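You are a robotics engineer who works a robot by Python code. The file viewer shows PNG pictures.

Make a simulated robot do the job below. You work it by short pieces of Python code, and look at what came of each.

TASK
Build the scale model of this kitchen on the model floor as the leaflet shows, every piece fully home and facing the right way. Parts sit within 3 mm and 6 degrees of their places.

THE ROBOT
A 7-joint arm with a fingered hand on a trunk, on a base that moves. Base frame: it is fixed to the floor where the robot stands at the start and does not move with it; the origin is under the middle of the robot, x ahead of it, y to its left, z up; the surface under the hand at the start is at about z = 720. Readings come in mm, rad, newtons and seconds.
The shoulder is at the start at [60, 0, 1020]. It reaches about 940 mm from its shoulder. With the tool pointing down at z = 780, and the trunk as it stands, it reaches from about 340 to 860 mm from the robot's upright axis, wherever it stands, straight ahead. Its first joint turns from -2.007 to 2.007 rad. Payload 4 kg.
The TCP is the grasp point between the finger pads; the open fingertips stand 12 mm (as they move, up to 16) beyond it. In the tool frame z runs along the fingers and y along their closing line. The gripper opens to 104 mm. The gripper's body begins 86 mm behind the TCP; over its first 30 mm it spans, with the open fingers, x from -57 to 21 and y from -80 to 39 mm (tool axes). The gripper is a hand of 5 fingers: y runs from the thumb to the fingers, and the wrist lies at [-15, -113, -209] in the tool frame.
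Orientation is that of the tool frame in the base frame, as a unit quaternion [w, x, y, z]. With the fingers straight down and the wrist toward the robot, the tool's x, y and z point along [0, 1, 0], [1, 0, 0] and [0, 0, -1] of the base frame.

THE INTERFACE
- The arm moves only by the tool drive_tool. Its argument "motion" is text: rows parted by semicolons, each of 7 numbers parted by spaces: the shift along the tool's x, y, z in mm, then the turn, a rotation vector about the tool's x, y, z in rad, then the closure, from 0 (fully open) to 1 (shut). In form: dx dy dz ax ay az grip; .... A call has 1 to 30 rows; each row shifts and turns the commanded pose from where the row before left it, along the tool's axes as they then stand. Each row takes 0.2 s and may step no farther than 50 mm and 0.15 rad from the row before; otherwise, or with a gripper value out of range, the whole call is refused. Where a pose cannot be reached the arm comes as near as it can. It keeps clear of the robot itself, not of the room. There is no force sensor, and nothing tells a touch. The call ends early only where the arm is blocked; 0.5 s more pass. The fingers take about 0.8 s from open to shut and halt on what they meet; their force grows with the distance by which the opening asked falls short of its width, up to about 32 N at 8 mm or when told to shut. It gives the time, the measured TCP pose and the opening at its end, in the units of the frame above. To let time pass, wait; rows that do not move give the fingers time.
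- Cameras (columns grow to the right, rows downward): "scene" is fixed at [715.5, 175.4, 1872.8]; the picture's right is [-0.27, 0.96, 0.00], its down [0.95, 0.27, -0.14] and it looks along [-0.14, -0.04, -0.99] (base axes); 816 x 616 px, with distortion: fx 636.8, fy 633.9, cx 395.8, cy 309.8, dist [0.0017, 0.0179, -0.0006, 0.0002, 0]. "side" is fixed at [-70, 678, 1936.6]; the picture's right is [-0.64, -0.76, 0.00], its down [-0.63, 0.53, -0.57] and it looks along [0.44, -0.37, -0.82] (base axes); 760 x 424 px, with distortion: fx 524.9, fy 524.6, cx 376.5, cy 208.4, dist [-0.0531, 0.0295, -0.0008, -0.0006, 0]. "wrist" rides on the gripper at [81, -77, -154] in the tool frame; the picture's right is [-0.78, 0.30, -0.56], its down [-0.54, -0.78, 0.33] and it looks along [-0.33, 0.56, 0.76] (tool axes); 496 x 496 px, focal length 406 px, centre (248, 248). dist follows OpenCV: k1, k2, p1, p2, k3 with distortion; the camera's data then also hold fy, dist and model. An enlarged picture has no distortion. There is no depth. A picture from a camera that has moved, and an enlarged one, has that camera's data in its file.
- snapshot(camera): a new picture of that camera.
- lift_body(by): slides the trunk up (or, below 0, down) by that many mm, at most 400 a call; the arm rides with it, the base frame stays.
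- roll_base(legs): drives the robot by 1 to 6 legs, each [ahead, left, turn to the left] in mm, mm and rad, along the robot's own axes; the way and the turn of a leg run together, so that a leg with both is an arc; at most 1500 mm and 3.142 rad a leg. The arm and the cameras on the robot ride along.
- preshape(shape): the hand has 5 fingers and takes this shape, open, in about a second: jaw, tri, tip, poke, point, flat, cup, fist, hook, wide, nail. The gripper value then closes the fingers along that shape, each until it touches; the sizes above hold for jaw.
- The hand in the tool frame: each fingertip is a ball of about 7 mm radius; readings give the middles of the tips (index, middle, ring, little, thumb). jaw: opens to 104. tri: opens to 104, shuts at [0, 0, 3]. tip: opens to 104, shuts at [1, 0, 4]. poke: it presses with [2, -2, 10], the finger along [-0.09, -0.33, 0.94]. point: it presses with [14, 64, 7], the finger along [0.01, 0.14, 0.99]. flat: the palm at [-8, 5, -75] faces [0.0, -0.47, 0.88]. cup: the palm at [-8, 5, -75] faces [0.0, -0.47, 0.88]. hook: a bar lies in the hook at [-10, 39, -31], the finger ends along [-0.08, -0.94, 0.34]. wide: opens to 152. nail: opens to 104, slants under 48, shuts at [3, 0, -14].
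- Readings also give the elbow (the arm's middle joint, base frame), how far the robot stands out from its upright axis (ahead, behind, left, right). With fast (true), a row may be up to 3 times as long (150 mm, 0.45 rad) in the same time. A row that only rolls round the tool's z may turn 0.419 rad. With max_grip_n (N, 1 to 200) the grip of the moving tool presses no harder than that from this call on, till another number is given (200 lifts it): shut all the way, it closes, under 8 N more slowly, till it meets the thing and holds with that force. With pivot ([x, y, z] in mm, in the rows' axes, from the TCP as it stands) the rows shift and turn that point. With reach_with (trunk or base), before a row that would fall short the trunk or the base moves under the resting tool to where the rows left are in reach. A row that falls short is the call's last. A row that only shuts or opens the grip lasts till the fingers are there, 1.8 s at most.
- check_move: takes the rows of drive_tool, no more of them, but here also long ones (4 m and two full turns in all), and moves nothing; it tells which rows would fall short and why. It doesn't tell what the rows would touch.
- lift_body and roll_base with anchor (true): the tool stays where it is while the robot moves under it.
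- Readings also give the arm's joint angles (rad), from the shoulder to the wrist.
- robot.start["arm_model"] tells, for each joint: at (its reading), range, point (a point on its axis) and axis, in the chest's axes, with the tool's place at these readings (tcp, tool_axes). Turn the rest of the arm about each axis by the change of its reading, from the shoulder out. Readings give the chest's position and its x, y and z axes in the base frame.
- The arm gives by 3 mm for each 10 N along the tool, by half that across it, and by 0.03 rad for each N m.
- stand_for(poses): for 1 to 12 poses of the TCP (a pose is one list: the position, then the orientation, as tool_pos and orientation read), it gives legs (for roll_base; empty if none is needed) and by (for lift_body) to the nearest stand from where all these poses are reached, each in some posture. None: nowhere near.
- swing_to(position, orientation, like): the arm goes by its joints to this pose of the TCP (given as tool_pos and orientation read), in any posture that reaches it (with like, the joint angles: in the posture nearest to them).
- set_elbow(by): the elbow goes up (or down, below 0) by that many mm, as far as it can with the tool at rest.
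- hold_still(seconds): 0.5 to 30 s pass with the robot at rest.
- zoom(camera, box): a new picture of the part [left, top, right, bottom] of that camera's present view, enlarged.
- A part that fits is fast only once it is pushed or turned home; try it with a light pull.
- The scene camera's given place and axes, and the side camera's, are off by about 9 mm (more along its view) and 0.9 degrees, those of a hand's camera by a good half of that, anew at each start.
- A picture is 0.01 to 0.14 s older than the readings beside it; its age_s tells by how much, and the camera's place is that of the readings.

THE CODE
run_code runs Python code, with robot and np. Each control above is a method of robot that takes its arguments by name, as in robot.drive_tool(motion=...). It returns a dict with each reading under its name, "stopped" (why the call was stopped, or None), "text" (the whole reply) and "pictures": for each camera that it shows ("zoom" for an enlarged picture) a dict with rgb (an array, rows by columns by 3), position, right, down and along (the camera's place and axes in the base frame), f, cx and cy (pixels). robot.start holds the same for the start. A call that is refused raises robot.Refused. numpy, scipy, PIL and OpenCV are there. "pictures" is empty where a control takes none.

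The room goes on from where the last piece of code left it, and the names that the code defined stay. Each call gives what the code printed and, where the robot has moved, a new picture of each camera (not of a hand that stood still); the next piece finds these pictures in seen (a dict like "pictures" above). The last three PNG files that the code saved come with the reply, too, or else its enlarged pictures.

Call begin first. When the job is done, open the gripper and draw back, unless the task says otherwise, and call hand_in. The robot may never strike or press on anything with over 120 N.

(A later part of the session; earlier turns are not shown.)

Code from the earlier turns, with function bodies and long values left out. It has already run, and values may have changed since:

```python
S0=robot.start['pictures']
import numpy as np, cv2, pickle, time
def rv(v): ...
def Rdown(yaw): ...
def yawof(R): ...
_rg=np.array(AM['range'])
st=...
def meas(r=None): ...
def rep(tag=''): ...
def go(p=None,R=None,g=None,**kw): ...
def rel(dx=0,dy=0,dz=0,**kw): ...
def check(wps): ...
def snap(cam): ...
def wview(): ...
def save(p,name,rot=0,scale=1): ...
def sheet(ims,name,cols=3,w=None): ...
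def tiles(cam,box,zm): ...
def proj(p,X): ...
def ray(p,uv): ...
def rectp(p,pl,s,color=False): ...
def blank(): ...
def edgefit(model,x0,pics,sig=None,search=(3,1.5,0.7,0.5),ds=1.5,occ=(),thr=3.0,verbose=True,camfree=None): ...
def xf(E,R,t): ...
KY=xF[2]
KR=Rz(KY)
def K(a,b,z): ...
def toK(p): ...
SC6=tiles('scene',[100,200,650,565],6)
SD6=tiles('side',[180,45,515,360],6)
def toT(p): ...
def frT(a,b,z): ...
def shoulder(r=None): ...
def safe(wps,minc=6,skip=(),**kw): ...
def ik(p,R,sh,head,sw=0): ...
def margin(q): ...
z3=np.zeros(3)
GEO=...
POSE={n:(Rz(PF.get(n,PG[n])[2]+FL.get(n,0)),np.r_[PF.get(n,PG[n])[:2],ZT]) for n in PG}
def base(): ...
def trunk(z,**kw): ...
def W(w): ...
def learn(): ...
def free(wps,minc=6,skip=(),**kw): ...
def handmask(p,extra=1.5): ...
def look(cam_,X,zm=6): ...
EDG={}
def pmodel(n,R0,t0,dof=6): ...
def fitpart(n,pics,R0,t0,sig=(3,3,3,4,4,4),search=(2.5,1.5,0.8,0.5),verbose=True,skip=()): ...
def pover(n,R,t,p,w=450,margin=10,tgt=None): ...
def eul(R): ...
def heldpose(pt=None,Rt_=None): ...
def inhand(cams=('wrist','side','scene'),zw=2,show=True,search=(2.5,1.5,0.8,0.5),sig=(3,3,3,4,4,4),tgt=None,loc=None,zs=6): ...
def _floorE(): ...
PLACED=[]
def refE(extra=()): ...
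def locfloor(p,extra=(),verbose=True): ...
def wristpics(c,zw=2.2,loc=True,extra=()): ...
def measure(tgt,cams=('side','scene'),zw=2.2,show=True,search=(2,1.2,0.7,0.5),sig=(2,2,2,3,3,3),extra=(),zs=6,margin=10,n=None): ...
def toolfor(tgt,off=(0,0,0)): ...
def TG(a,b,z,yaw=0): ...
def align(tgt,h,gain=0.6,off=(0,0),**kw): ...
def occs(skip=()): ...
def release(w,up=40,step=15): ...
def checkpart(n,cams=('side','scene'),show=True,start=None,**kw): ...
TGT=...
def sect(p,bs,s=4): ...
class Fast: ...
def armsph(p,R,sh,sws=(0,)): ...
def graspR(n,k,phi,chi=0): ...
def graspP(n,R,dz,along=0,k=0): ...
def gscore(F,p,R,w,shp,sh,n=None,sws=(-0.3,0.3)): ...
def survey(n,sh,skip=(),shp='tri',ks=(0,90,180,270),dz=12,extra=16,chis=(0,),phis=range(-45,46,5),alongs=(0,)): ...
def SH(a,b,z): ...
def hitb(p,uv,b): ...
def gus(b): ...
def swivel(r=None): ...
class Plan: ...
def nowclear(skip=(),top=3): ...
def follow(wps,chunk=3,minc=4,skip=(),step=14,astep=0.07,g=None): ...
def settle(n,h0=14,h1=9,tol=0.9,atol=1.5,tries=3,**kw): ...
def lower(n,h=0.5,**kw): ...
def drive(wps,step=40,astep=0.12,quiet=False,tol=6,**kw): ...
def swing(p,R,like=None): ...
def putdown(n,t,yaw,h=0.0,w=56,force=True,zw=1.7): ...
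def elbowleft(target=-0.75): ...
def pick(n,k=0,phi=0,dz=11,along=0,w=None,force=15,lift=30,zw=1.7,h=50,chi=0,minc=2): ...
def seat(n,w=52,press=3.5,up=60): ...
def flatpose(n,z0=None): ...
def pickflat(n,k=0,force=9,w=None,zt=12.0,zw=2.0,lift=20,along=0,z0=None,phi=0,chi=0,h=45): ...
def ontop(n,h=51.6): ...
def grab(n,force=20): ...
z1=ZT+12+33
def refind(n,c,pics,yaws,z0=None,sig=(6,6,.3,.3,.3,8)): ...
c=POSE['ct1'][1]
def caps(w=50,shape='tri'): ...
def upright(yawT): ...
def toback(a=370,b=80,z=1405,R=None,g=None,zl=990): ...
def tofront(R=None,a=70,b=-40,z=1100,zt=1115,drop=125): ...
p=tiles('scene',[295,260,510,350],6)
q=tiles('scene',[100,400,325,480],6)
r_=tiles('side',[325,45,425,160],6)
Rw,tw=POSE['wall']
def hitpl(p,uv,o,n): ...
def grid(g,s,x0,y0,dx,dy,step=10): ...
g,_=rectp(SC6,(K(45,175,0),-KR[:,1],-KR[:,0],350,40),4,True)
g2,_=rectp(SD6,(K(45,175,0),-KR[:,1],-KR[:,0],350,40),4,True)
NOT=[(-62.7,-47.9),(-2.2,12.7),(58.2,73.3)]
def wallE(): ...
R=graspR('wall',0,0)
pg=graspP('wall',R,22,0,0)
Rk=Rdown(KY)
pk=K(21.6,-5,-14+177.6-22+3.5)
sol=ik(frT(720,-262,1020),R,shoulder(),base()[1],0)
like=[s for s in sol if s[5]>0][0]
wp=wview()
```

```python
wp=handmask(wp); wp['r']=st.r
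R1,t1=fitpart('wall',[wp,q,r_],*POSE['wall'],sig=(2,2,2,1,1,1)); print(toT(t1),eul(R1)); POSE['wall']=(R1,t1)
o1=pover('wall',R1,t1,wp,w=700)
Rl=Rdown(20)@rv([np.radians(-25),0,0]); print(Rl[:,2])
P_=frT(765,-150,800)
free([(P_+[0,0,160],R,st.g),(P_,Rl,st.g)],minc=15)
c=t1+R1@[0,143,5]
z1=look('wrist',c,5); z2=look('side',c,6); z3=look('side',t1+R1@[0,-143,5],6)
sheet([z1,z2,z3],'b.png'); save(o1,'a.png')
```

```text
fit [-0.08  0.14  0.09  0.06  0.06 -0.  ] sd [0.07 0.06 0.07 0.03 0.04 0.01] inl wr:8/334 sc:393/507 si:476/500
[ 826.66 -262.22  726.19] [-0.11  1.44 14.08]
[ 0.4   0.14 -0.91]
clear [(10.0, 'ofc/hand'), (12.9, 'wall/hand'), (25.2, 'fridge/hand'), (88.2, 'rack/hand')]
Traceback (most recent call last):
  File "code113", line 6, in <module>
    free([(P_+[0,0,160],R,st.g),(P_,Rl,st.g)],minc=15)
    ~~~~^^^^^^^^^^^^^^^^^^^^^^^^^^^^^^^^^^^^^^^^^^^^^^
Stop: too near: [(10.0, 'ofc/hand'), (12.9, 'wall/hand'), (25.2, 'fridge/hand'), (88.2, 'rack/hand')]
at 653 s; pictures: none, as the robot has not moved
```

```python
save(o1,'a.png')
R2,t2=fitpart('wall',[wp],R1,t1,sig=(3,3,3,.3,.3,.3),search=(4,2.5,1.5,0.8,0.5)); print(t2-t1)
c=t1+R1@[0,143,5]
z1=look('wrist',c,6); z2=look('side',c,6); z3=look('wrist',t1+R1@[0,-143,5],6)
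sheet([z1,z2,z3],'b.png')
```

```text
fit [ 0.75  1.21  0.95  0.03 -0.18  0.13] sd [0.11 0.06 0.28 0.04 0.11 0.03] inl wr:321/336
[1.03 1.25 0.95]
at 653 s; pictures: a.png
```

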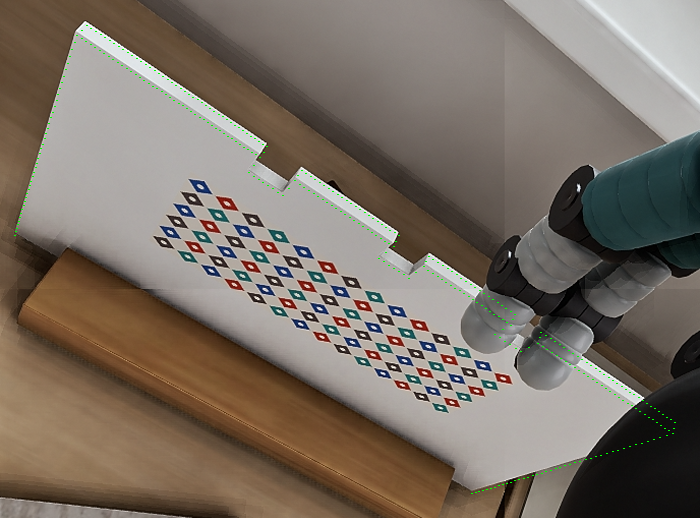

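View /workdir/runs/start0/b.png

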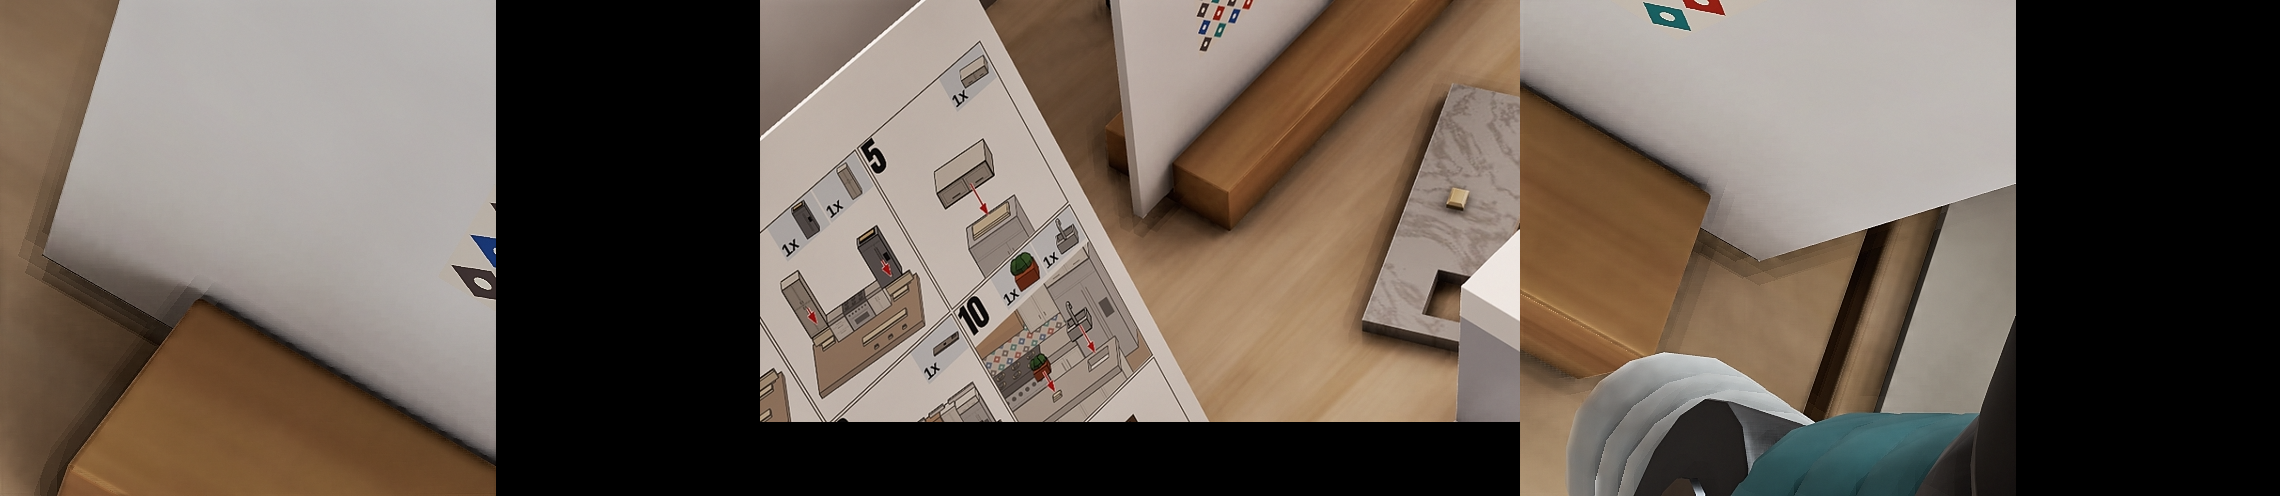

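```python
R=graspR('wall',0,0); R=R@rv([0,0,0]); pg=graspP('wall',R,21.5,0,0)+[0.6,0.8,0.6]
free([(pg+[0,0,70],R,W(36))],minc=10,quiet=True)
free([(pg+[0,0,35],R,W(36))],minc=3,step=15)
wp=handmask(snap('wrist'))
R2,t2=fitpart('wall',[wp],R1,t1,sig=(3,3,3,.3,.3,.3),search=(4,2.5,1.5,0.8,0.5)); print(t2-t1)
pg=graspP('wall',R,21.5,0,0)+(t2-t1)*0.6
safe([(pg,R,W(36))],minc=-3,step=10)
print(np.array(st.r['fingertips']).tolist())
blank()
```

```text
clear [(46.5, 'wall/hand'), (83.6, 'sill/hand'), (114.1, 'room/hand'), (210.8, 'ofc/hand')]
clear [(18.8, 'wall/hand'), (74.6, 'sill/hand'), (105.1, 'room/hand')]
 t=656 pos [867.6 -79.  922.5] err [-0.47 -1.2   1.16] aerr [ 0.09 -0.07 -0.12] yaw 14.0 w 36.2 q [ 0.38  0.98 -0.06  0.84  0.43  0.76 -0.65] 
fit [ 1.08  1.81  0.21 -0.12  0.15 -0.01] sd [0.48 0.39 0.5  0.25 0.28 0.11] inl wr:172/202
[0.85 1.62 0.21]
clear [(6.7, 'wall/hand'), (74.4, 'sill/hand'), (104.4, 'room/hand')]
 t=657 pos [867.7 -77.1 885.8] err [-0.28  0.53 -0.07] aerr [ 0.02 -0.16 -0.12] yaw 14.0 w 36.2 q [ 0.38  1.02 -0.03  0.87  0.44  0.69 -0.68] 
[[9.5, 25.0, 4.4], [-9.9, 25.7, 3.6], [-25.1, -6.2, -54.8], [-36.3, -9.2, -61.8], [-1.0, -26.0, 2.8]]
at 657 s; pictures: scene, wrist, side
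```

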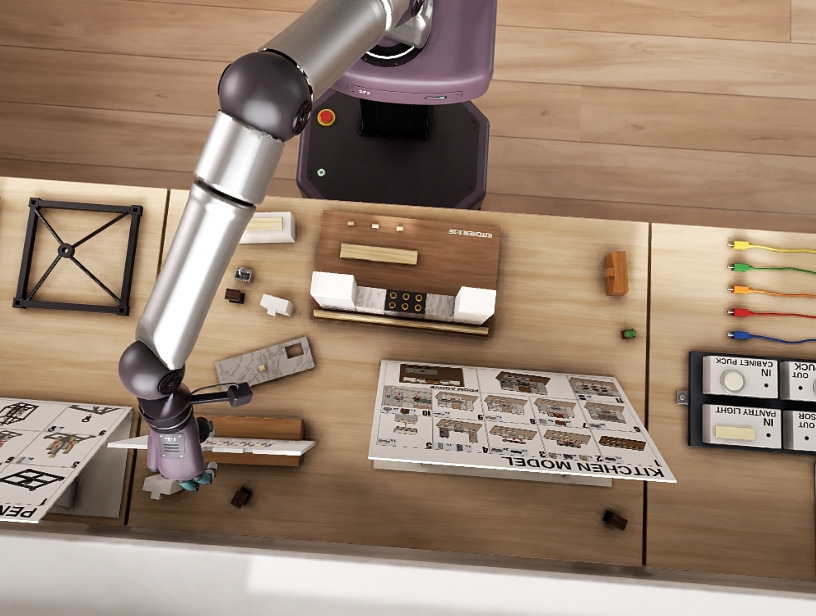

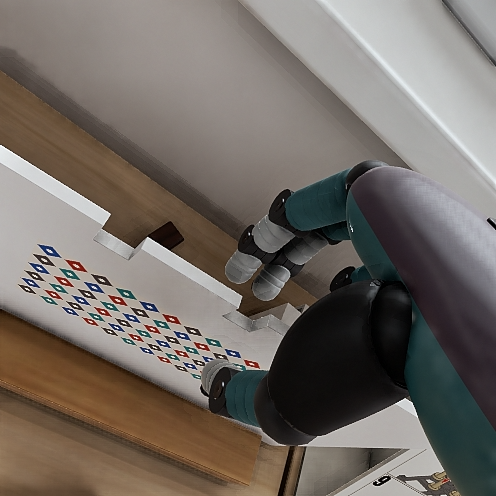

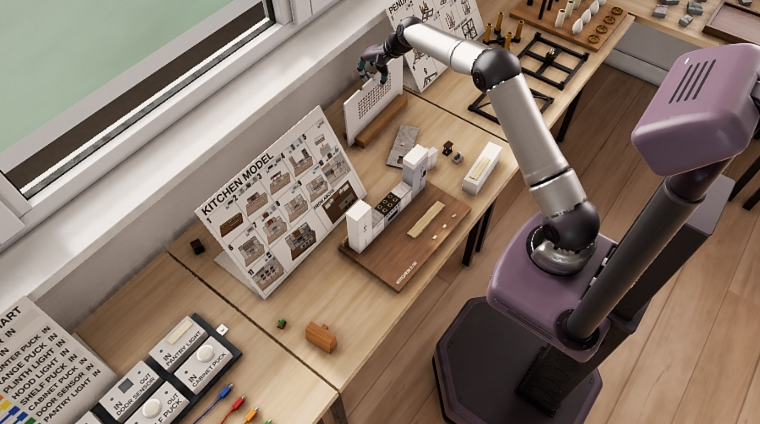

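```python
go(g=W(14),quiet=True)
grab('wall',22)
def wallfit(cams=('side','scene'),zs=4,show=True,held=True,search=(3,2,1.2,0.7,0.5),sig=(3,3,3,2,2,2)):
    R0,t0=heldpose() if held else POSE['wall']; c=t0+R0@[0,0,90]
    pics=[]
    for k in cams:
        if k=='wrist': pics.append(handmask(snap('wrist')))
        else:
            p0=dict(S0[k]); p0['cam']=k; uv=proj(p0,xf(np.array([[0,y,z] for y in(-145,145) for z in(0,177.6)],float),R0,t0))
            pics.append(handmask(tiles(k,list(uv.min(0)-6)+list(uv.max(0)+6),zs)))
    R,t=fitpart('wall',pics,R0,t0,sig=sig,search=search); POSE['wall']=(R,t)
    if held:
        pt,Rt_=meas(); old=st.held; st.held=('wall',Rt_.T@R,Rt_.T@(t-pt)); top=np.array([0,0,156.])
        print('pinch point in tool',st.held[2]+st.held[1]@top,'turn',eul(st.held[1]@old[1].T))
    print('K',toK(t),'deg',eul(R@KR.T)@KR,'T',toT(t))
    if show: sheet([pover('wall',R,t,p,w=680) for p in pics],'a.png',cols=2)
    return pics
rel(dz=10,step=4,quiet=True); learn(); rep()
pp=wallfit()
```

```text
grip w 0.4 [[7.1, 7.0, 4.2], [-10.3, 7.9, 3.2], [0.3, -8.1, 2.9]]
 t=662 pos [869.9 -78.  894.7] err [ 1.44 -0.28 -0.88] aerr [ 0.01 -0.12  0.03] yaw 14.1 w 0.8 q [ 0.38  1.   -0.04  0.87  0.44  0.71 -0.68] 
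fit [-0.2  -1.74 -0.27 -1.37  0.62 -0.29] sd [0.13 0.12 0.18 0.08 0.09 0.02] inl si:258/283 sc:248/346
pinch point in tool [-2.1  -0.12  3.58] turn [ 0.94 -1.17  0.29]
K [ 268.09 -282.07   -2.8 ] deg [-1.34  2.36  3.55] T [ 826.62 -267.95  735.3 ]
at 662 s; pictures: scene, wrist, side, a.png
```

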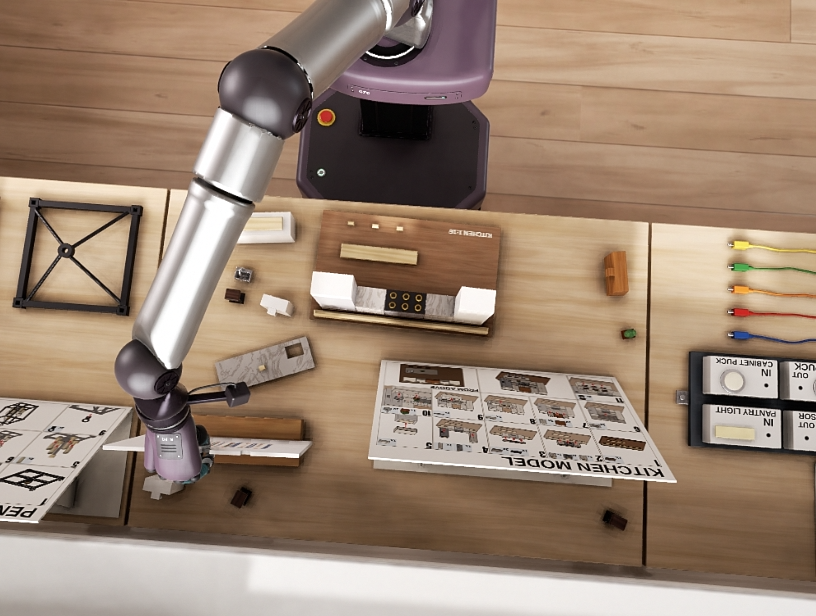

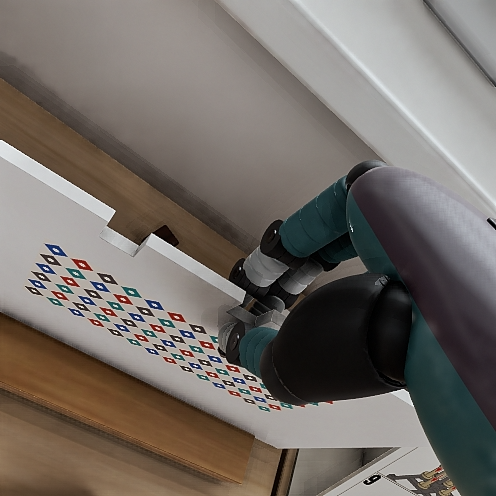

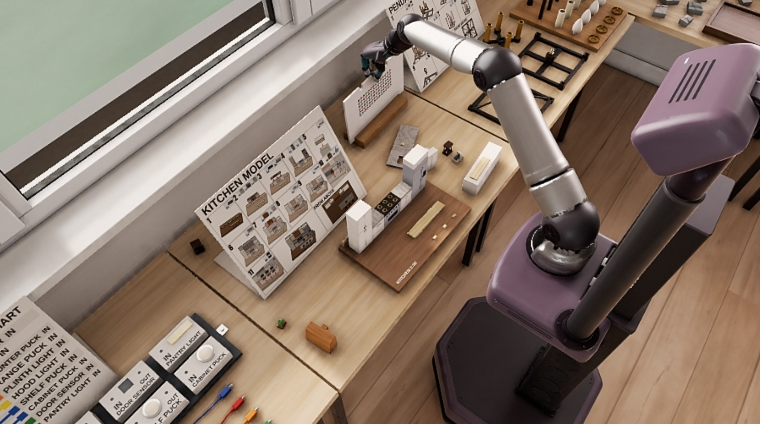

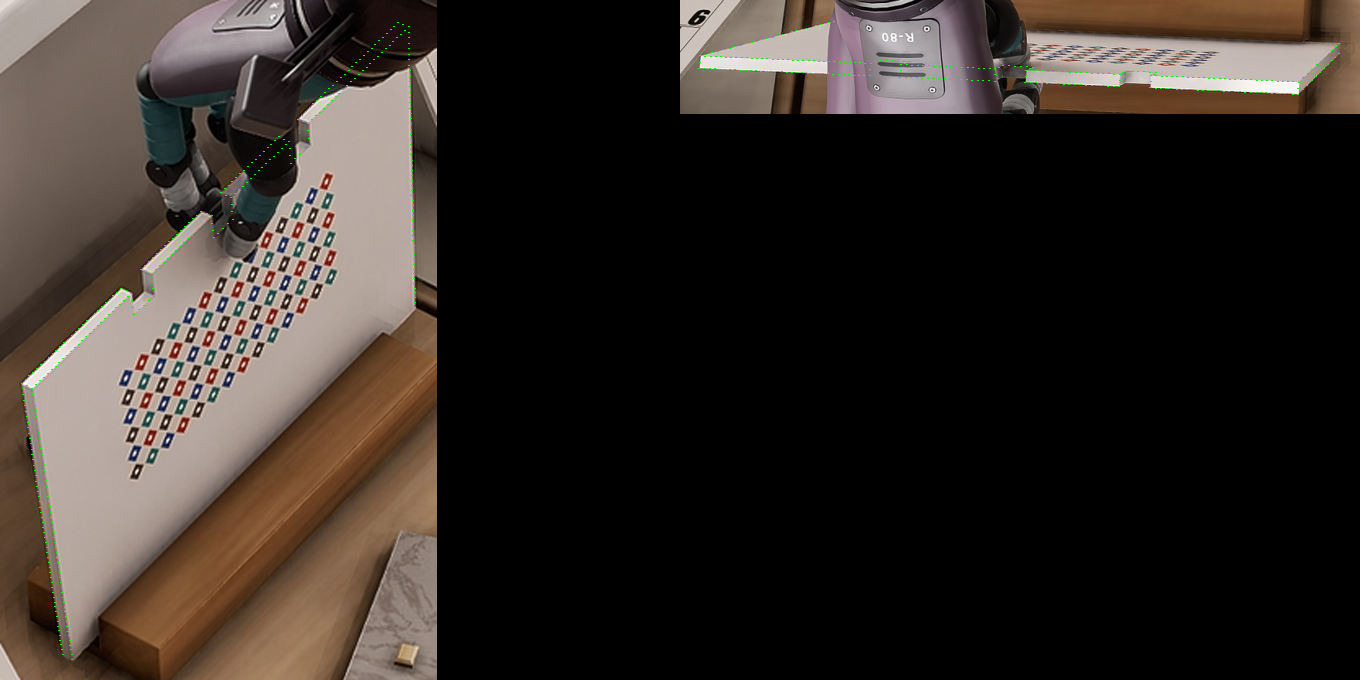

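```python
rel(dz=24,step=6,quiet=True); learn(); rep()
pp=wallfit(show=False,search=(5,3,2,1.2,0.7,0.5),sig=(4,4,4,4,4,4))
robot.hold_still(seconds=2.0)
pp=wallfit(search=(5,3,2,1.2,0.7,0.5),sig=(4,4,4,4,4,4))
```

```text
t=664 pos [868.5 -76.8 919.4] err [ 0.03  0.74 -0.14] aerr [ 0.01 -0.1  -0.1 ] yaw 14.0 w 0.8 q [ 0.38  0.98 -0.05  0.84  0.43  0.76 -0.65] 
fit [ 0.27 -0.72 -0.45 -0.21  0.65 -0.34] sd [0.14 0.12 0.16 0.07 0.09 0.02] inl si:265/290 sc:244/342
pinch point in tool [-2.82  0.78  4.07] turn [ 0.68 -0.05  0.34]
K [ 265.98 -281.49   21.5 ] deg [-1.4   3.05  3.05] T [ 824.53 -267.3   759.6 ]
fit [-0.99  5.31  4.62 -0.15 -2.03  1.6 ] sd [0.24 0.24 0.33 0.15 0.16 0.05] inl si:45/283 sc:41/362
pinch point in tool [ 3.39 -1.21 -0.62] turn [-1.94 -0.63 -1.61]
K [ 269.09 -276.98   26.04] deg [-2.01  1.07  4.62] T [ 827.8  -262.89  764.14]
at 666 s; pictures: scene, wrist, side, a.png
```

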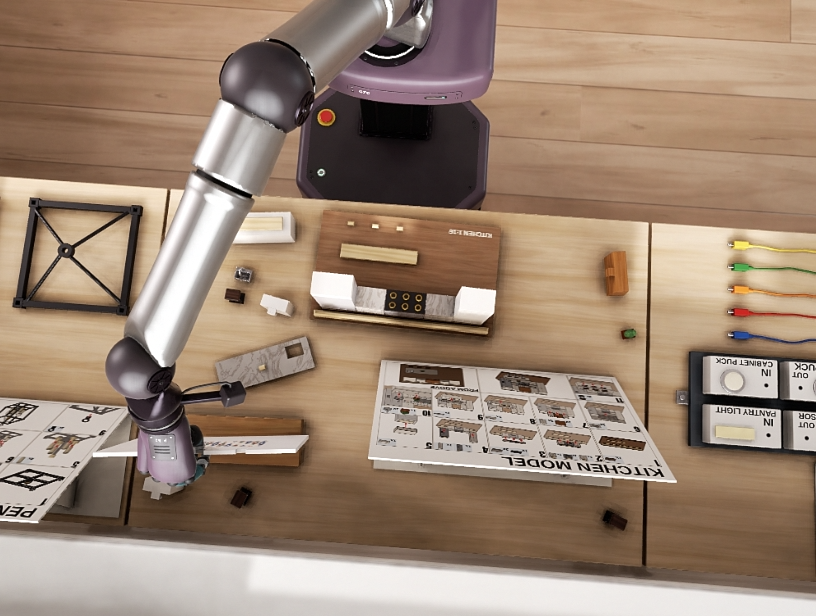

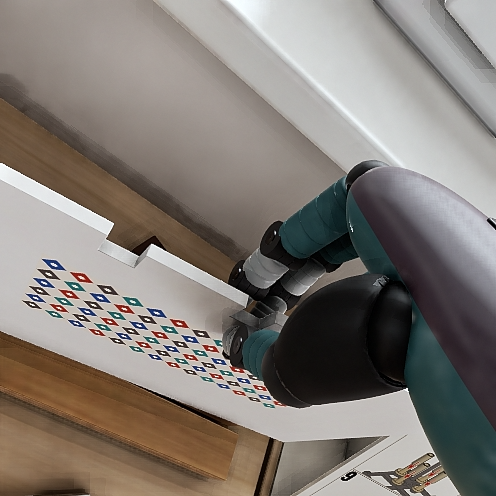

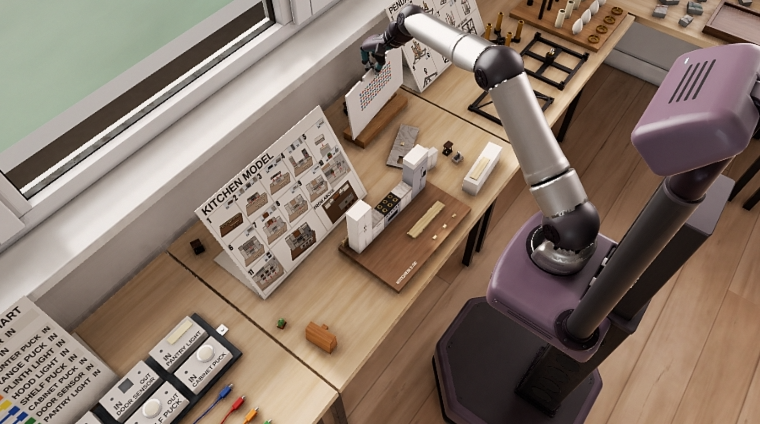

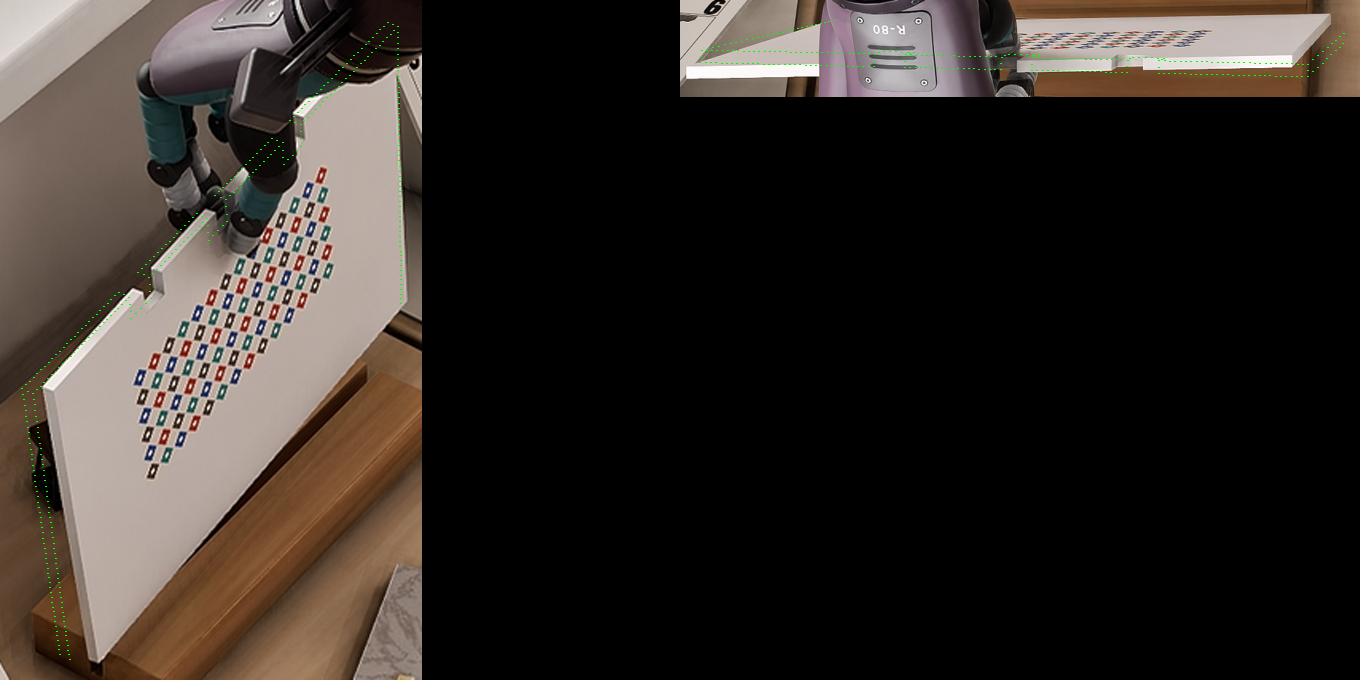

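```python
def wallpics(cams,R0,t0,zs=4,m=14):
    pics=[]
    for k in cams:
        if k=='wrist': pics.append(handmask(snap('wrist')))
        else:
            p0=dict(S0[k]); p0['cam']=k; uv=proj(p0,xf(np.array([[0,y,z] for y in(-145,145) for z in(0,177.6)],float),R0,t0))
            pics.append(handmask(tiles(k,list(uv.min(0)-m)+list(uv.max(0)+m),zs)))
    return pics
PIN=np.array([0,0,156.])
def wallfit(cams=('side','scene'),zs=4,show=True,held=True,search=(3,2,1.2,0.7,0.5),sig=(3,3,3,2,2,2),multi=True,pics=None):
    R0,t0=heldpose() if held else POSE['wall']
    pics=pics or wallpics(cams,R0,t0,zs); best=None
    starts=[(0,0,0)]+([(0,0,y) for y in(2,-2,4,-4,6,-6)]+[(x,0,0) for x in(2,-2)]+[(0,x,0) for x in(2,-2)]+[(a,b,y) for y in (3,-3,6,-6) for a in(-2,2) for b in(-2,2)] if multi else [])
    for s_ in starts:
        Ra=R0@rv(np.radians(s_)); ta=t0+R0@PIN-Ra@PIN
        R,t=fitpart('wall',pics,Ra,ta,sig=sig,search=search,verbose=False); sc=float(np.mean(edgefit.inl))
        if best is None or sc>best[0]: best=(sc,R,t,list(edgefit.inl),s_)
        if sc>0.72: break
    sc,R,t,inl,s_=best; POSE['wall']=(R,t)
    if held:
        pt,Rt_=meas(); st.held=('wall',Rt_.T@R,Rt_.T@(t-pt))
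        print('inl',np.round(inl,2),s_,'pinch in tool',st.held[2]+st.held[1]@PIN,'rel deg',eul(Rdown(0)@st.held[1]),np.array(st.r['fingertips'])[[0,1,4]].tolist())
    else: print('inl',np.round(inl,2))
    print('  K',toK(t),'deg',eul(R@KR.T)@KR,'T',toT(t))
    if show: sheet([pover('wall',R,t,p,w=680) for p in pics],'a.png',cols=2)
    return pics
st.held=('wall',Rdown(0).T@rv(np.radians([-1.4,1.5,4])),None); st.held=('wall',st.held[1],np.array([-2.8,0.5,4.])-st.held[1]@PIN)
st.r=robot.hold_still(seconds=0.5); pp=wallfit(show=False)
for i in range(2):
    st.r=robot.hold_still(seconds=0.7); pp=wallfit(show=(i==1))
```

```text
inl [0.9  0.73] (0, 0, 0) pinch in tool [-4.97  0.27  3.39] rel deg [-1.68  3.46  3.46] [[7.1, 6.6, 3.7], [-10.6, 7.3, 3.1], [-2.4, -9.1, 2.8]]
  K [ 265.35 -285.3    22.65] deg [-1.81  3.24  7.04] T [ 823.78 -271.08  760.74]
inl [0.88 0.74] (0, 0, 0) pinch in tool [-5.    0.3   3.47] rel deg [-1.71  3.47  3.46] [[7.1, 6.6, 3.7], [-10.6, 7.3, 3.1], [-2.4, -9.1, 2.8]]
  K [ 265.36 -285.42   22.57] deg [-1.84  3.25  7.04] T [ 823.78 -271.19  760.66]
inl [0.88 0.73] (0, 0, 0) pinch in tool [-4.72  0.26  3.32] rel deg [-1.72  3.43  2.75] [[7.1, 6.6, 3.7], [-10.6, 7.3, 3.1], [-2.4, -9.1, 2.8]]
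  K [ 265.38 -285.09   22.62] deg [-1.84  3.21  6.32] T [ 823.82 -270.87  760.71]
at 667 s; pictures: scene, wrist, side, a.png
```

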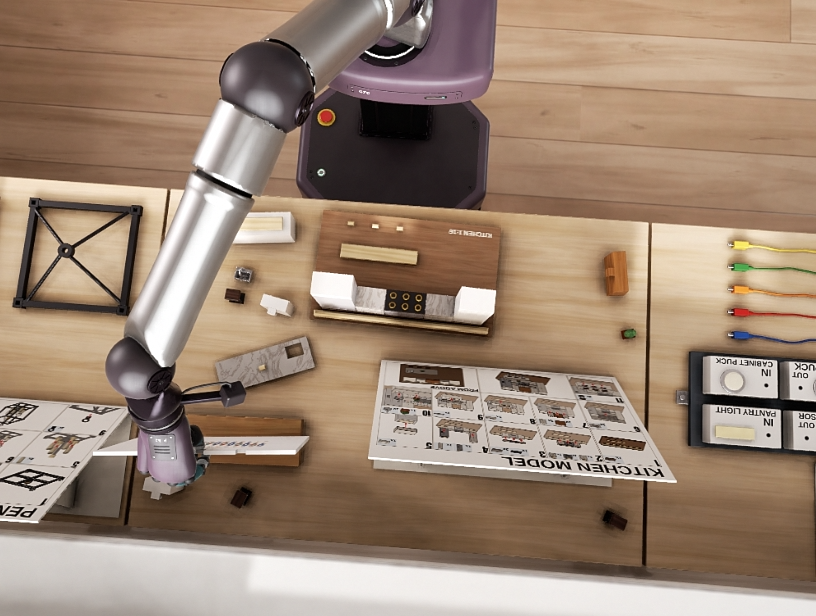

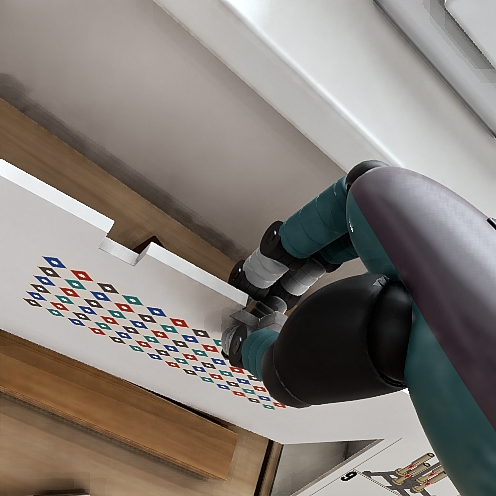

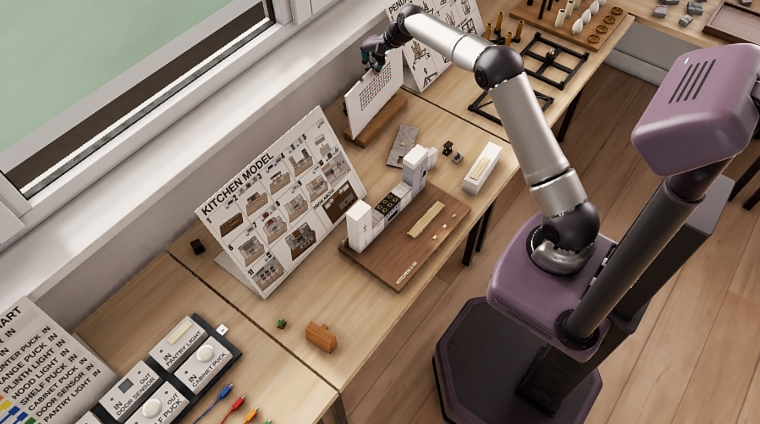

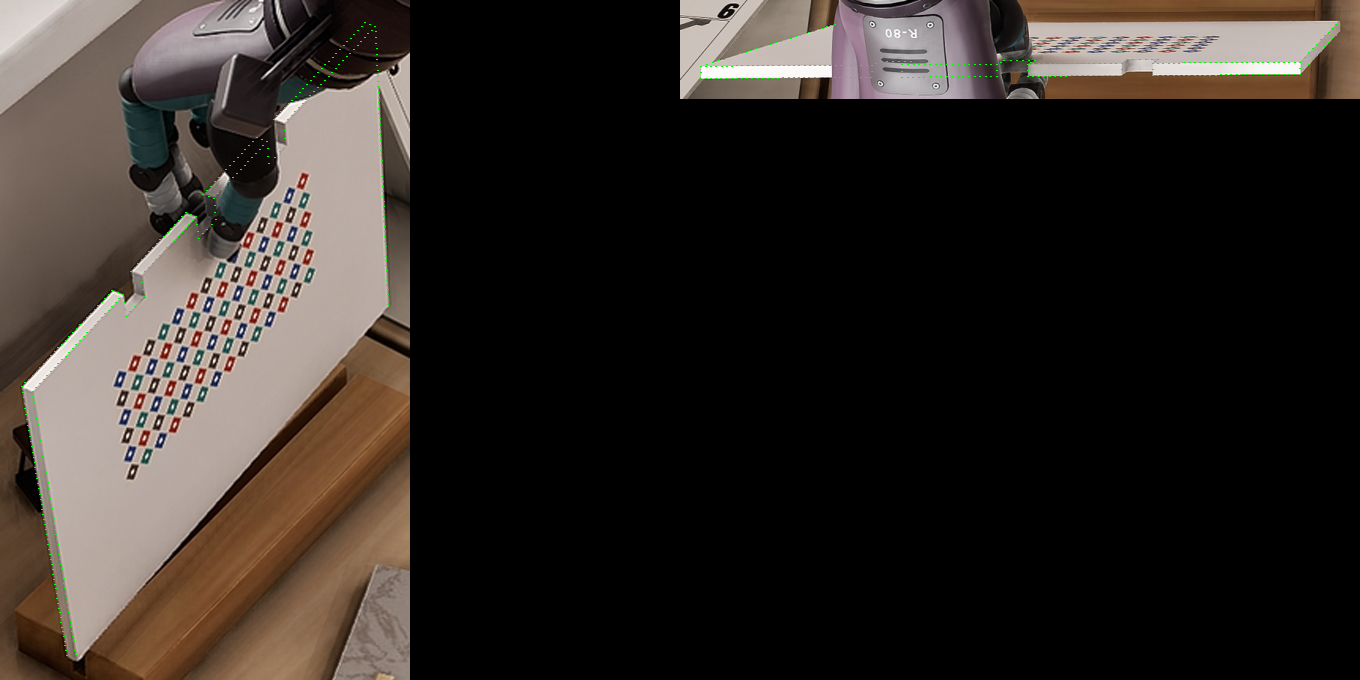

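```python
def wallgoal(a,b,z,pitch=0,roll=0,yaw=0):
    Rw_=KR@rv(np.radians([roll,pitch,yaw])); n,Rh,th=st.held; R=Rw_@Rh.T; return K(a,b,z)-R@th,R
p1,Rc=wallgoal(70,-285,62,pitch=2.5)
free([(st.p+[0,0,40],st.R,1.0)],minc=3,step=10,quiet=True)
free([(p1,Rc,1.0)],minc=10,step=14,astep=0.03)
trunk(965,anchor=True)
pp=wallfit(show=False)
```

```text
clear [(13.5, 'rack/held'), (39.2, 'leaf2/held'), (43.1, 'table/held'), (61.0, 'up2/held')]
clear [(25.6, 'up1/held'), (44.1, 'leaf2/held'), (46.9, 'rack/held'), (49.3, 'fridge/held')]
 t=672 pos [ 676.4 -116.9  960. ] err [0.14 0.91 0.6 ] aerr [ 0.14 -0.11  0.1 ] yaw 7.7 w 0.2 q [ 0.58  0.42  0.04  1.67  0.6   0.53 -0.9 ] 
chest [82.6, -21.3, 965.8] tcp [ 675.4 -117.1  960.6]
inl [0.74 0.43] (0, 2, 0) pinch in tool [-1.51 -0.44  3.66] rel deg [-0.36  2.35  3.78] [[9.8, 6.2, 4.0], [-10.5, 6.6, 3.4], [-1.1, -8.0, 2.3]]
  K [  72.14 -277.03   62.88] deg [1.44 1.24 1.3 ] T [ 630.96 -256.2   800.97]
at 674 s; pictures: scene, wrist, side, 1010_zoom.png, 1011_zoom.png, 1012_zoom.png
```

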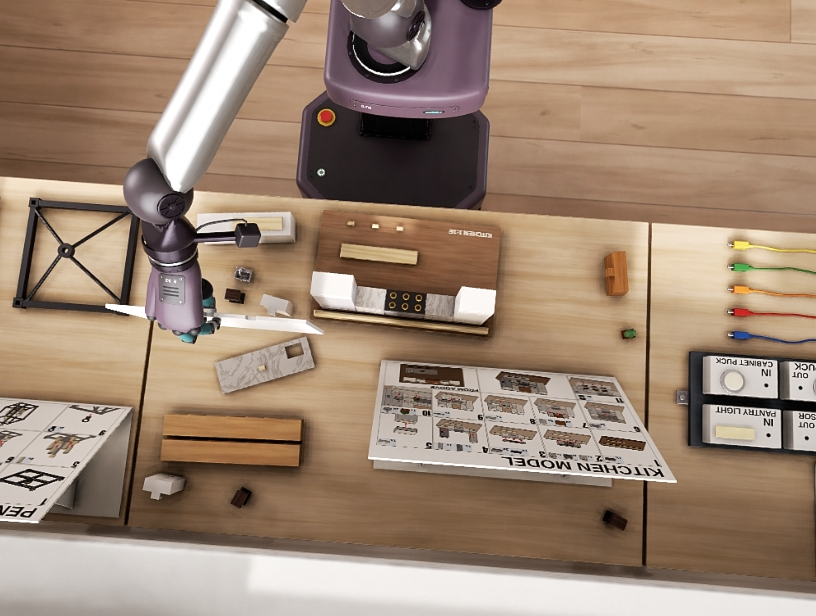

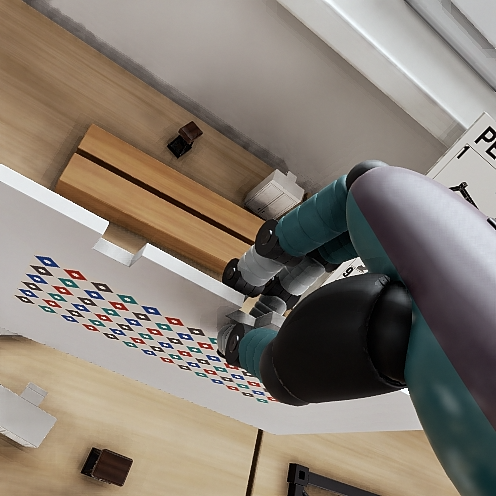

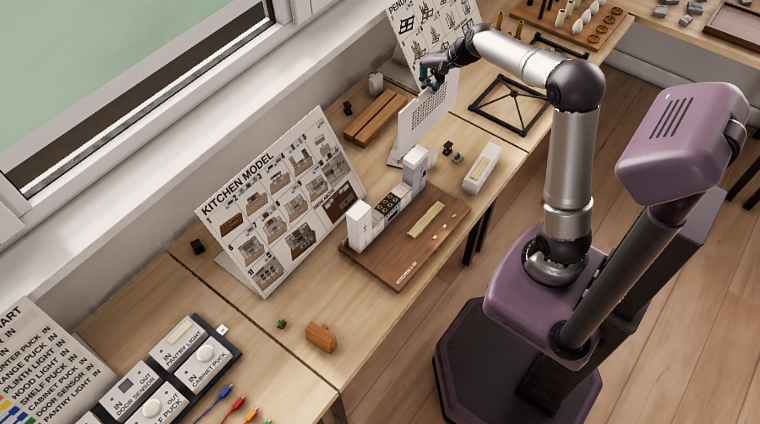

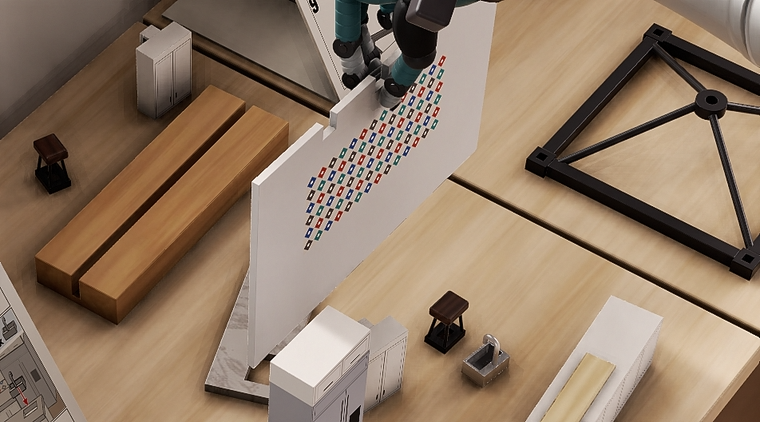

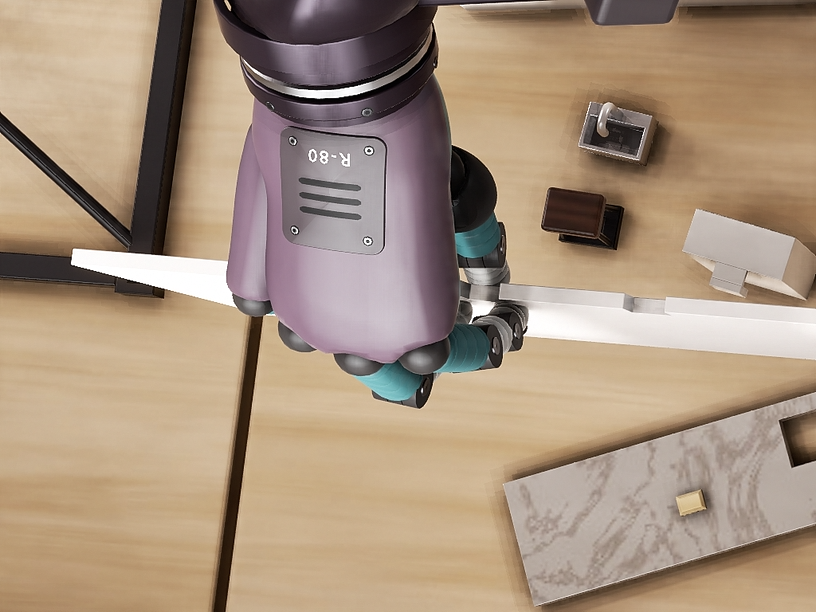

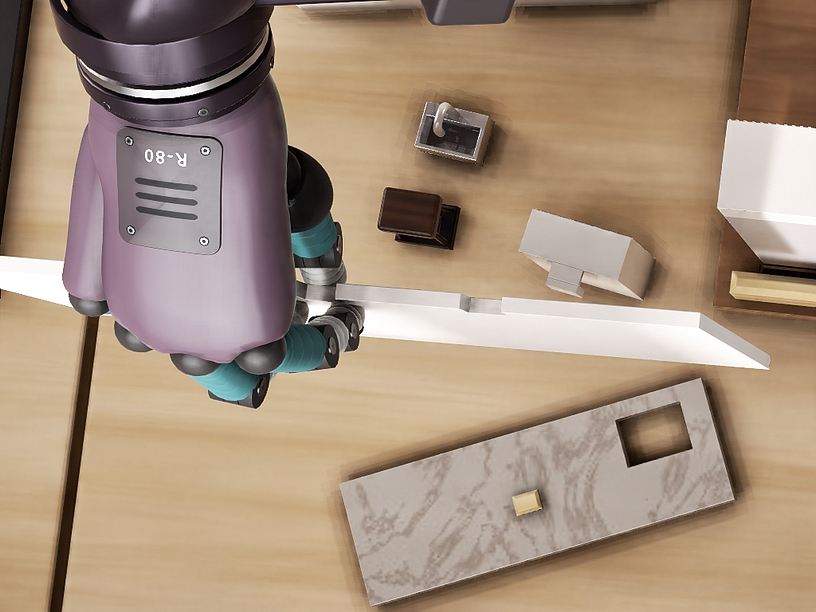

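```python
p1,Rc=wallgoal(52,-5,62,pitch=2.0)
free([(p1,Rc,1.0)],minc=10,step=14,astep=0.03)
st.r=robot.hold_still(seconds=0.8)
pp=wallfit()
```

```text
clear [(16.7, 'up1/held'), (30.7, 'ct2/held'), (30.7, 'pantry/held'), (31.1, 'cook/held')]
 t=679 pos [609.9 150.  956.8] err [ 2.01 -1.1  -2.87] aerr [-0.22 -0.26 -0.28] yaw 6.3 w 0.2 q [-0.24  0.17 -0.12  1.83 -0.25  0.52  0.41] 
inl [0.78 0.67] (2, -2, -3) pinch in tool [ 2.56 -1.81  5.31] rel deg [ 2.03 -0.53  0.74] [[13.7, 5.2, 3.7], [-9.5, 6.8, 1.5], [4.4, -8.7, 3.8]]
  K [61.59  3.45 58.81] deg [ 2.04 -1.18 -3.31] T [630.01  24.47 796.91]
at 680 s; pictures: scene, wrist, side, a.png
```

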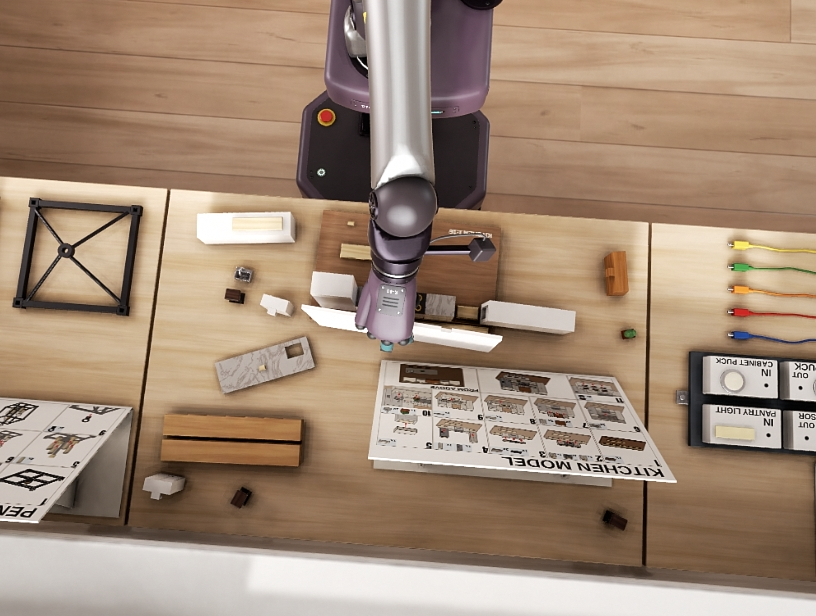

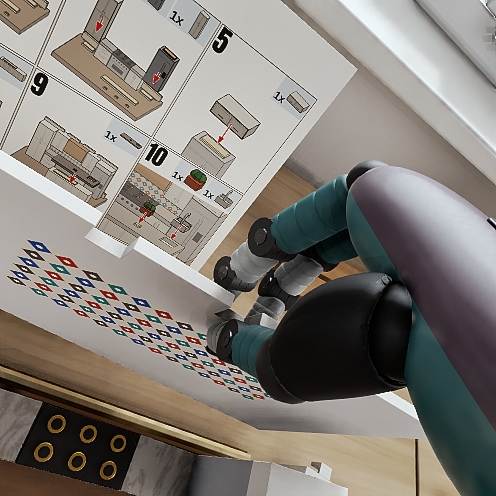

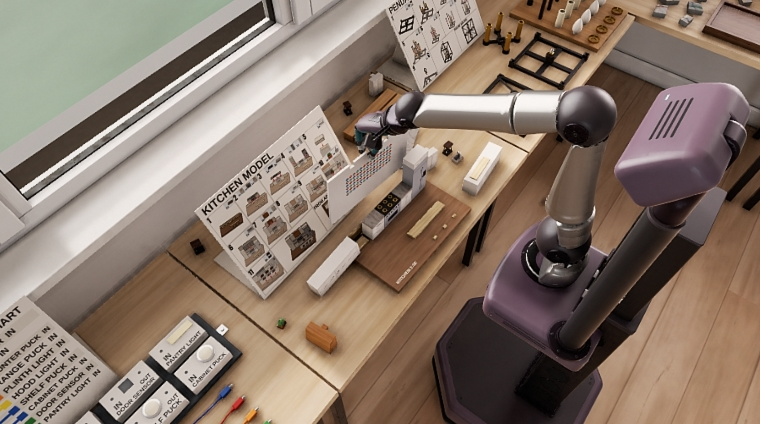

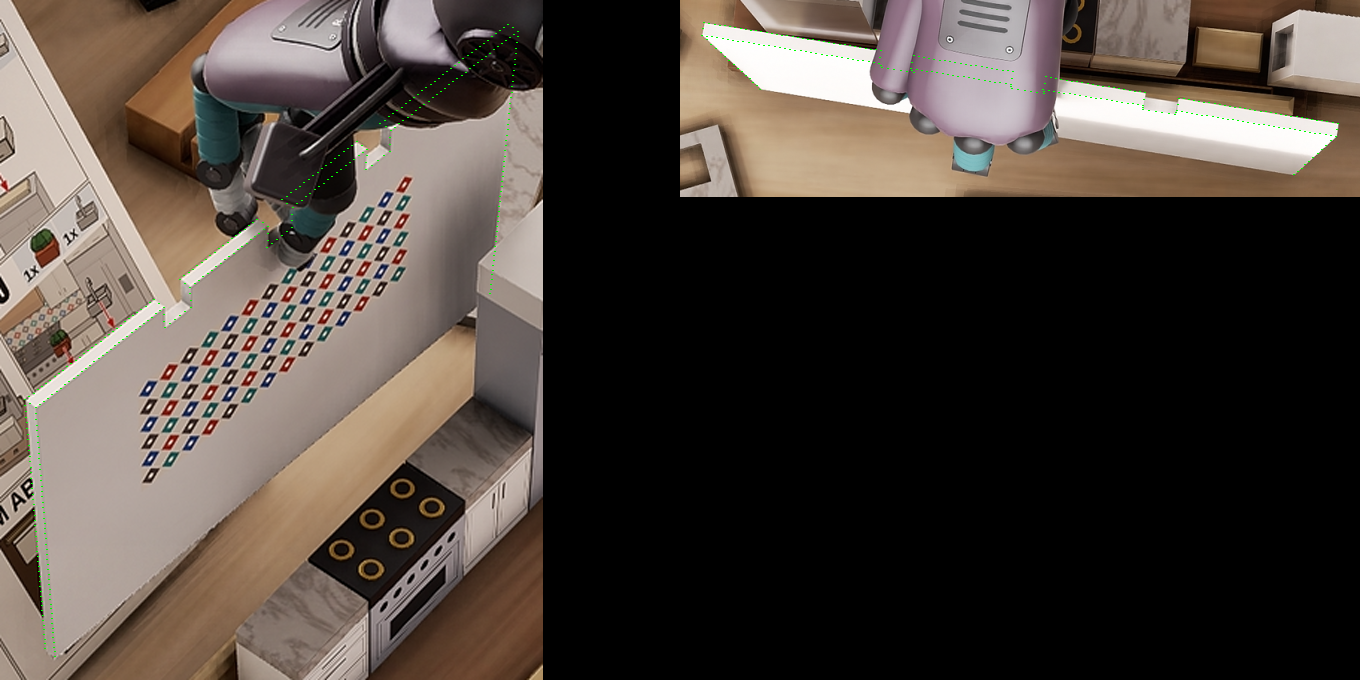

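```python
PLACED.remove('pantry'); POSE['pantry']=(POSE['pantry'][0]@rv([-np.pi/2,0,0]),K(0,150,15))
free([(st.p+KR@[10,0,125],st.R,1.0)],minc=10,step=14)
pp=wallfit(show=False)
a=tiles('scene',[440,270,590,360],6); b=tiles('side',[295,130,445,305],6)
save(a,'a.png'); save(b,'b.png')
```

```text
clear [(30.5, 'ofc/held'), (30.9, 'fridge/held'), (35.8, 'ct2/held'), (103.0, 'leaflet/held')]
 t=682 pos [ 620.1  153.2 1083.1] err [ 1.37  0.84 -0.13] aerr [-0.03 -0.2  -0.14] yaw 6.3 w 0.3 q [-0.22  0.11 -0.1   1.52 -0.17  0.87  0.29] 
inl [0.16 0.28] (2, -2, 3) pinch in tool [ 3.   -2.46  8.94] rel deg [ 5.06 -1.83  3.29] [[10.9, 3.3, 3.1], [-9.3, 9.2, 3.9], [-3.0, -8.1, 2.5]]
  K [ 75.55  13.25 180.83] deg [ 5.08 -2.67 -0.75] T [644.3   33.79 918.92]
at 682 s; pictures: scene, wrist, side, a.png, b.png
```

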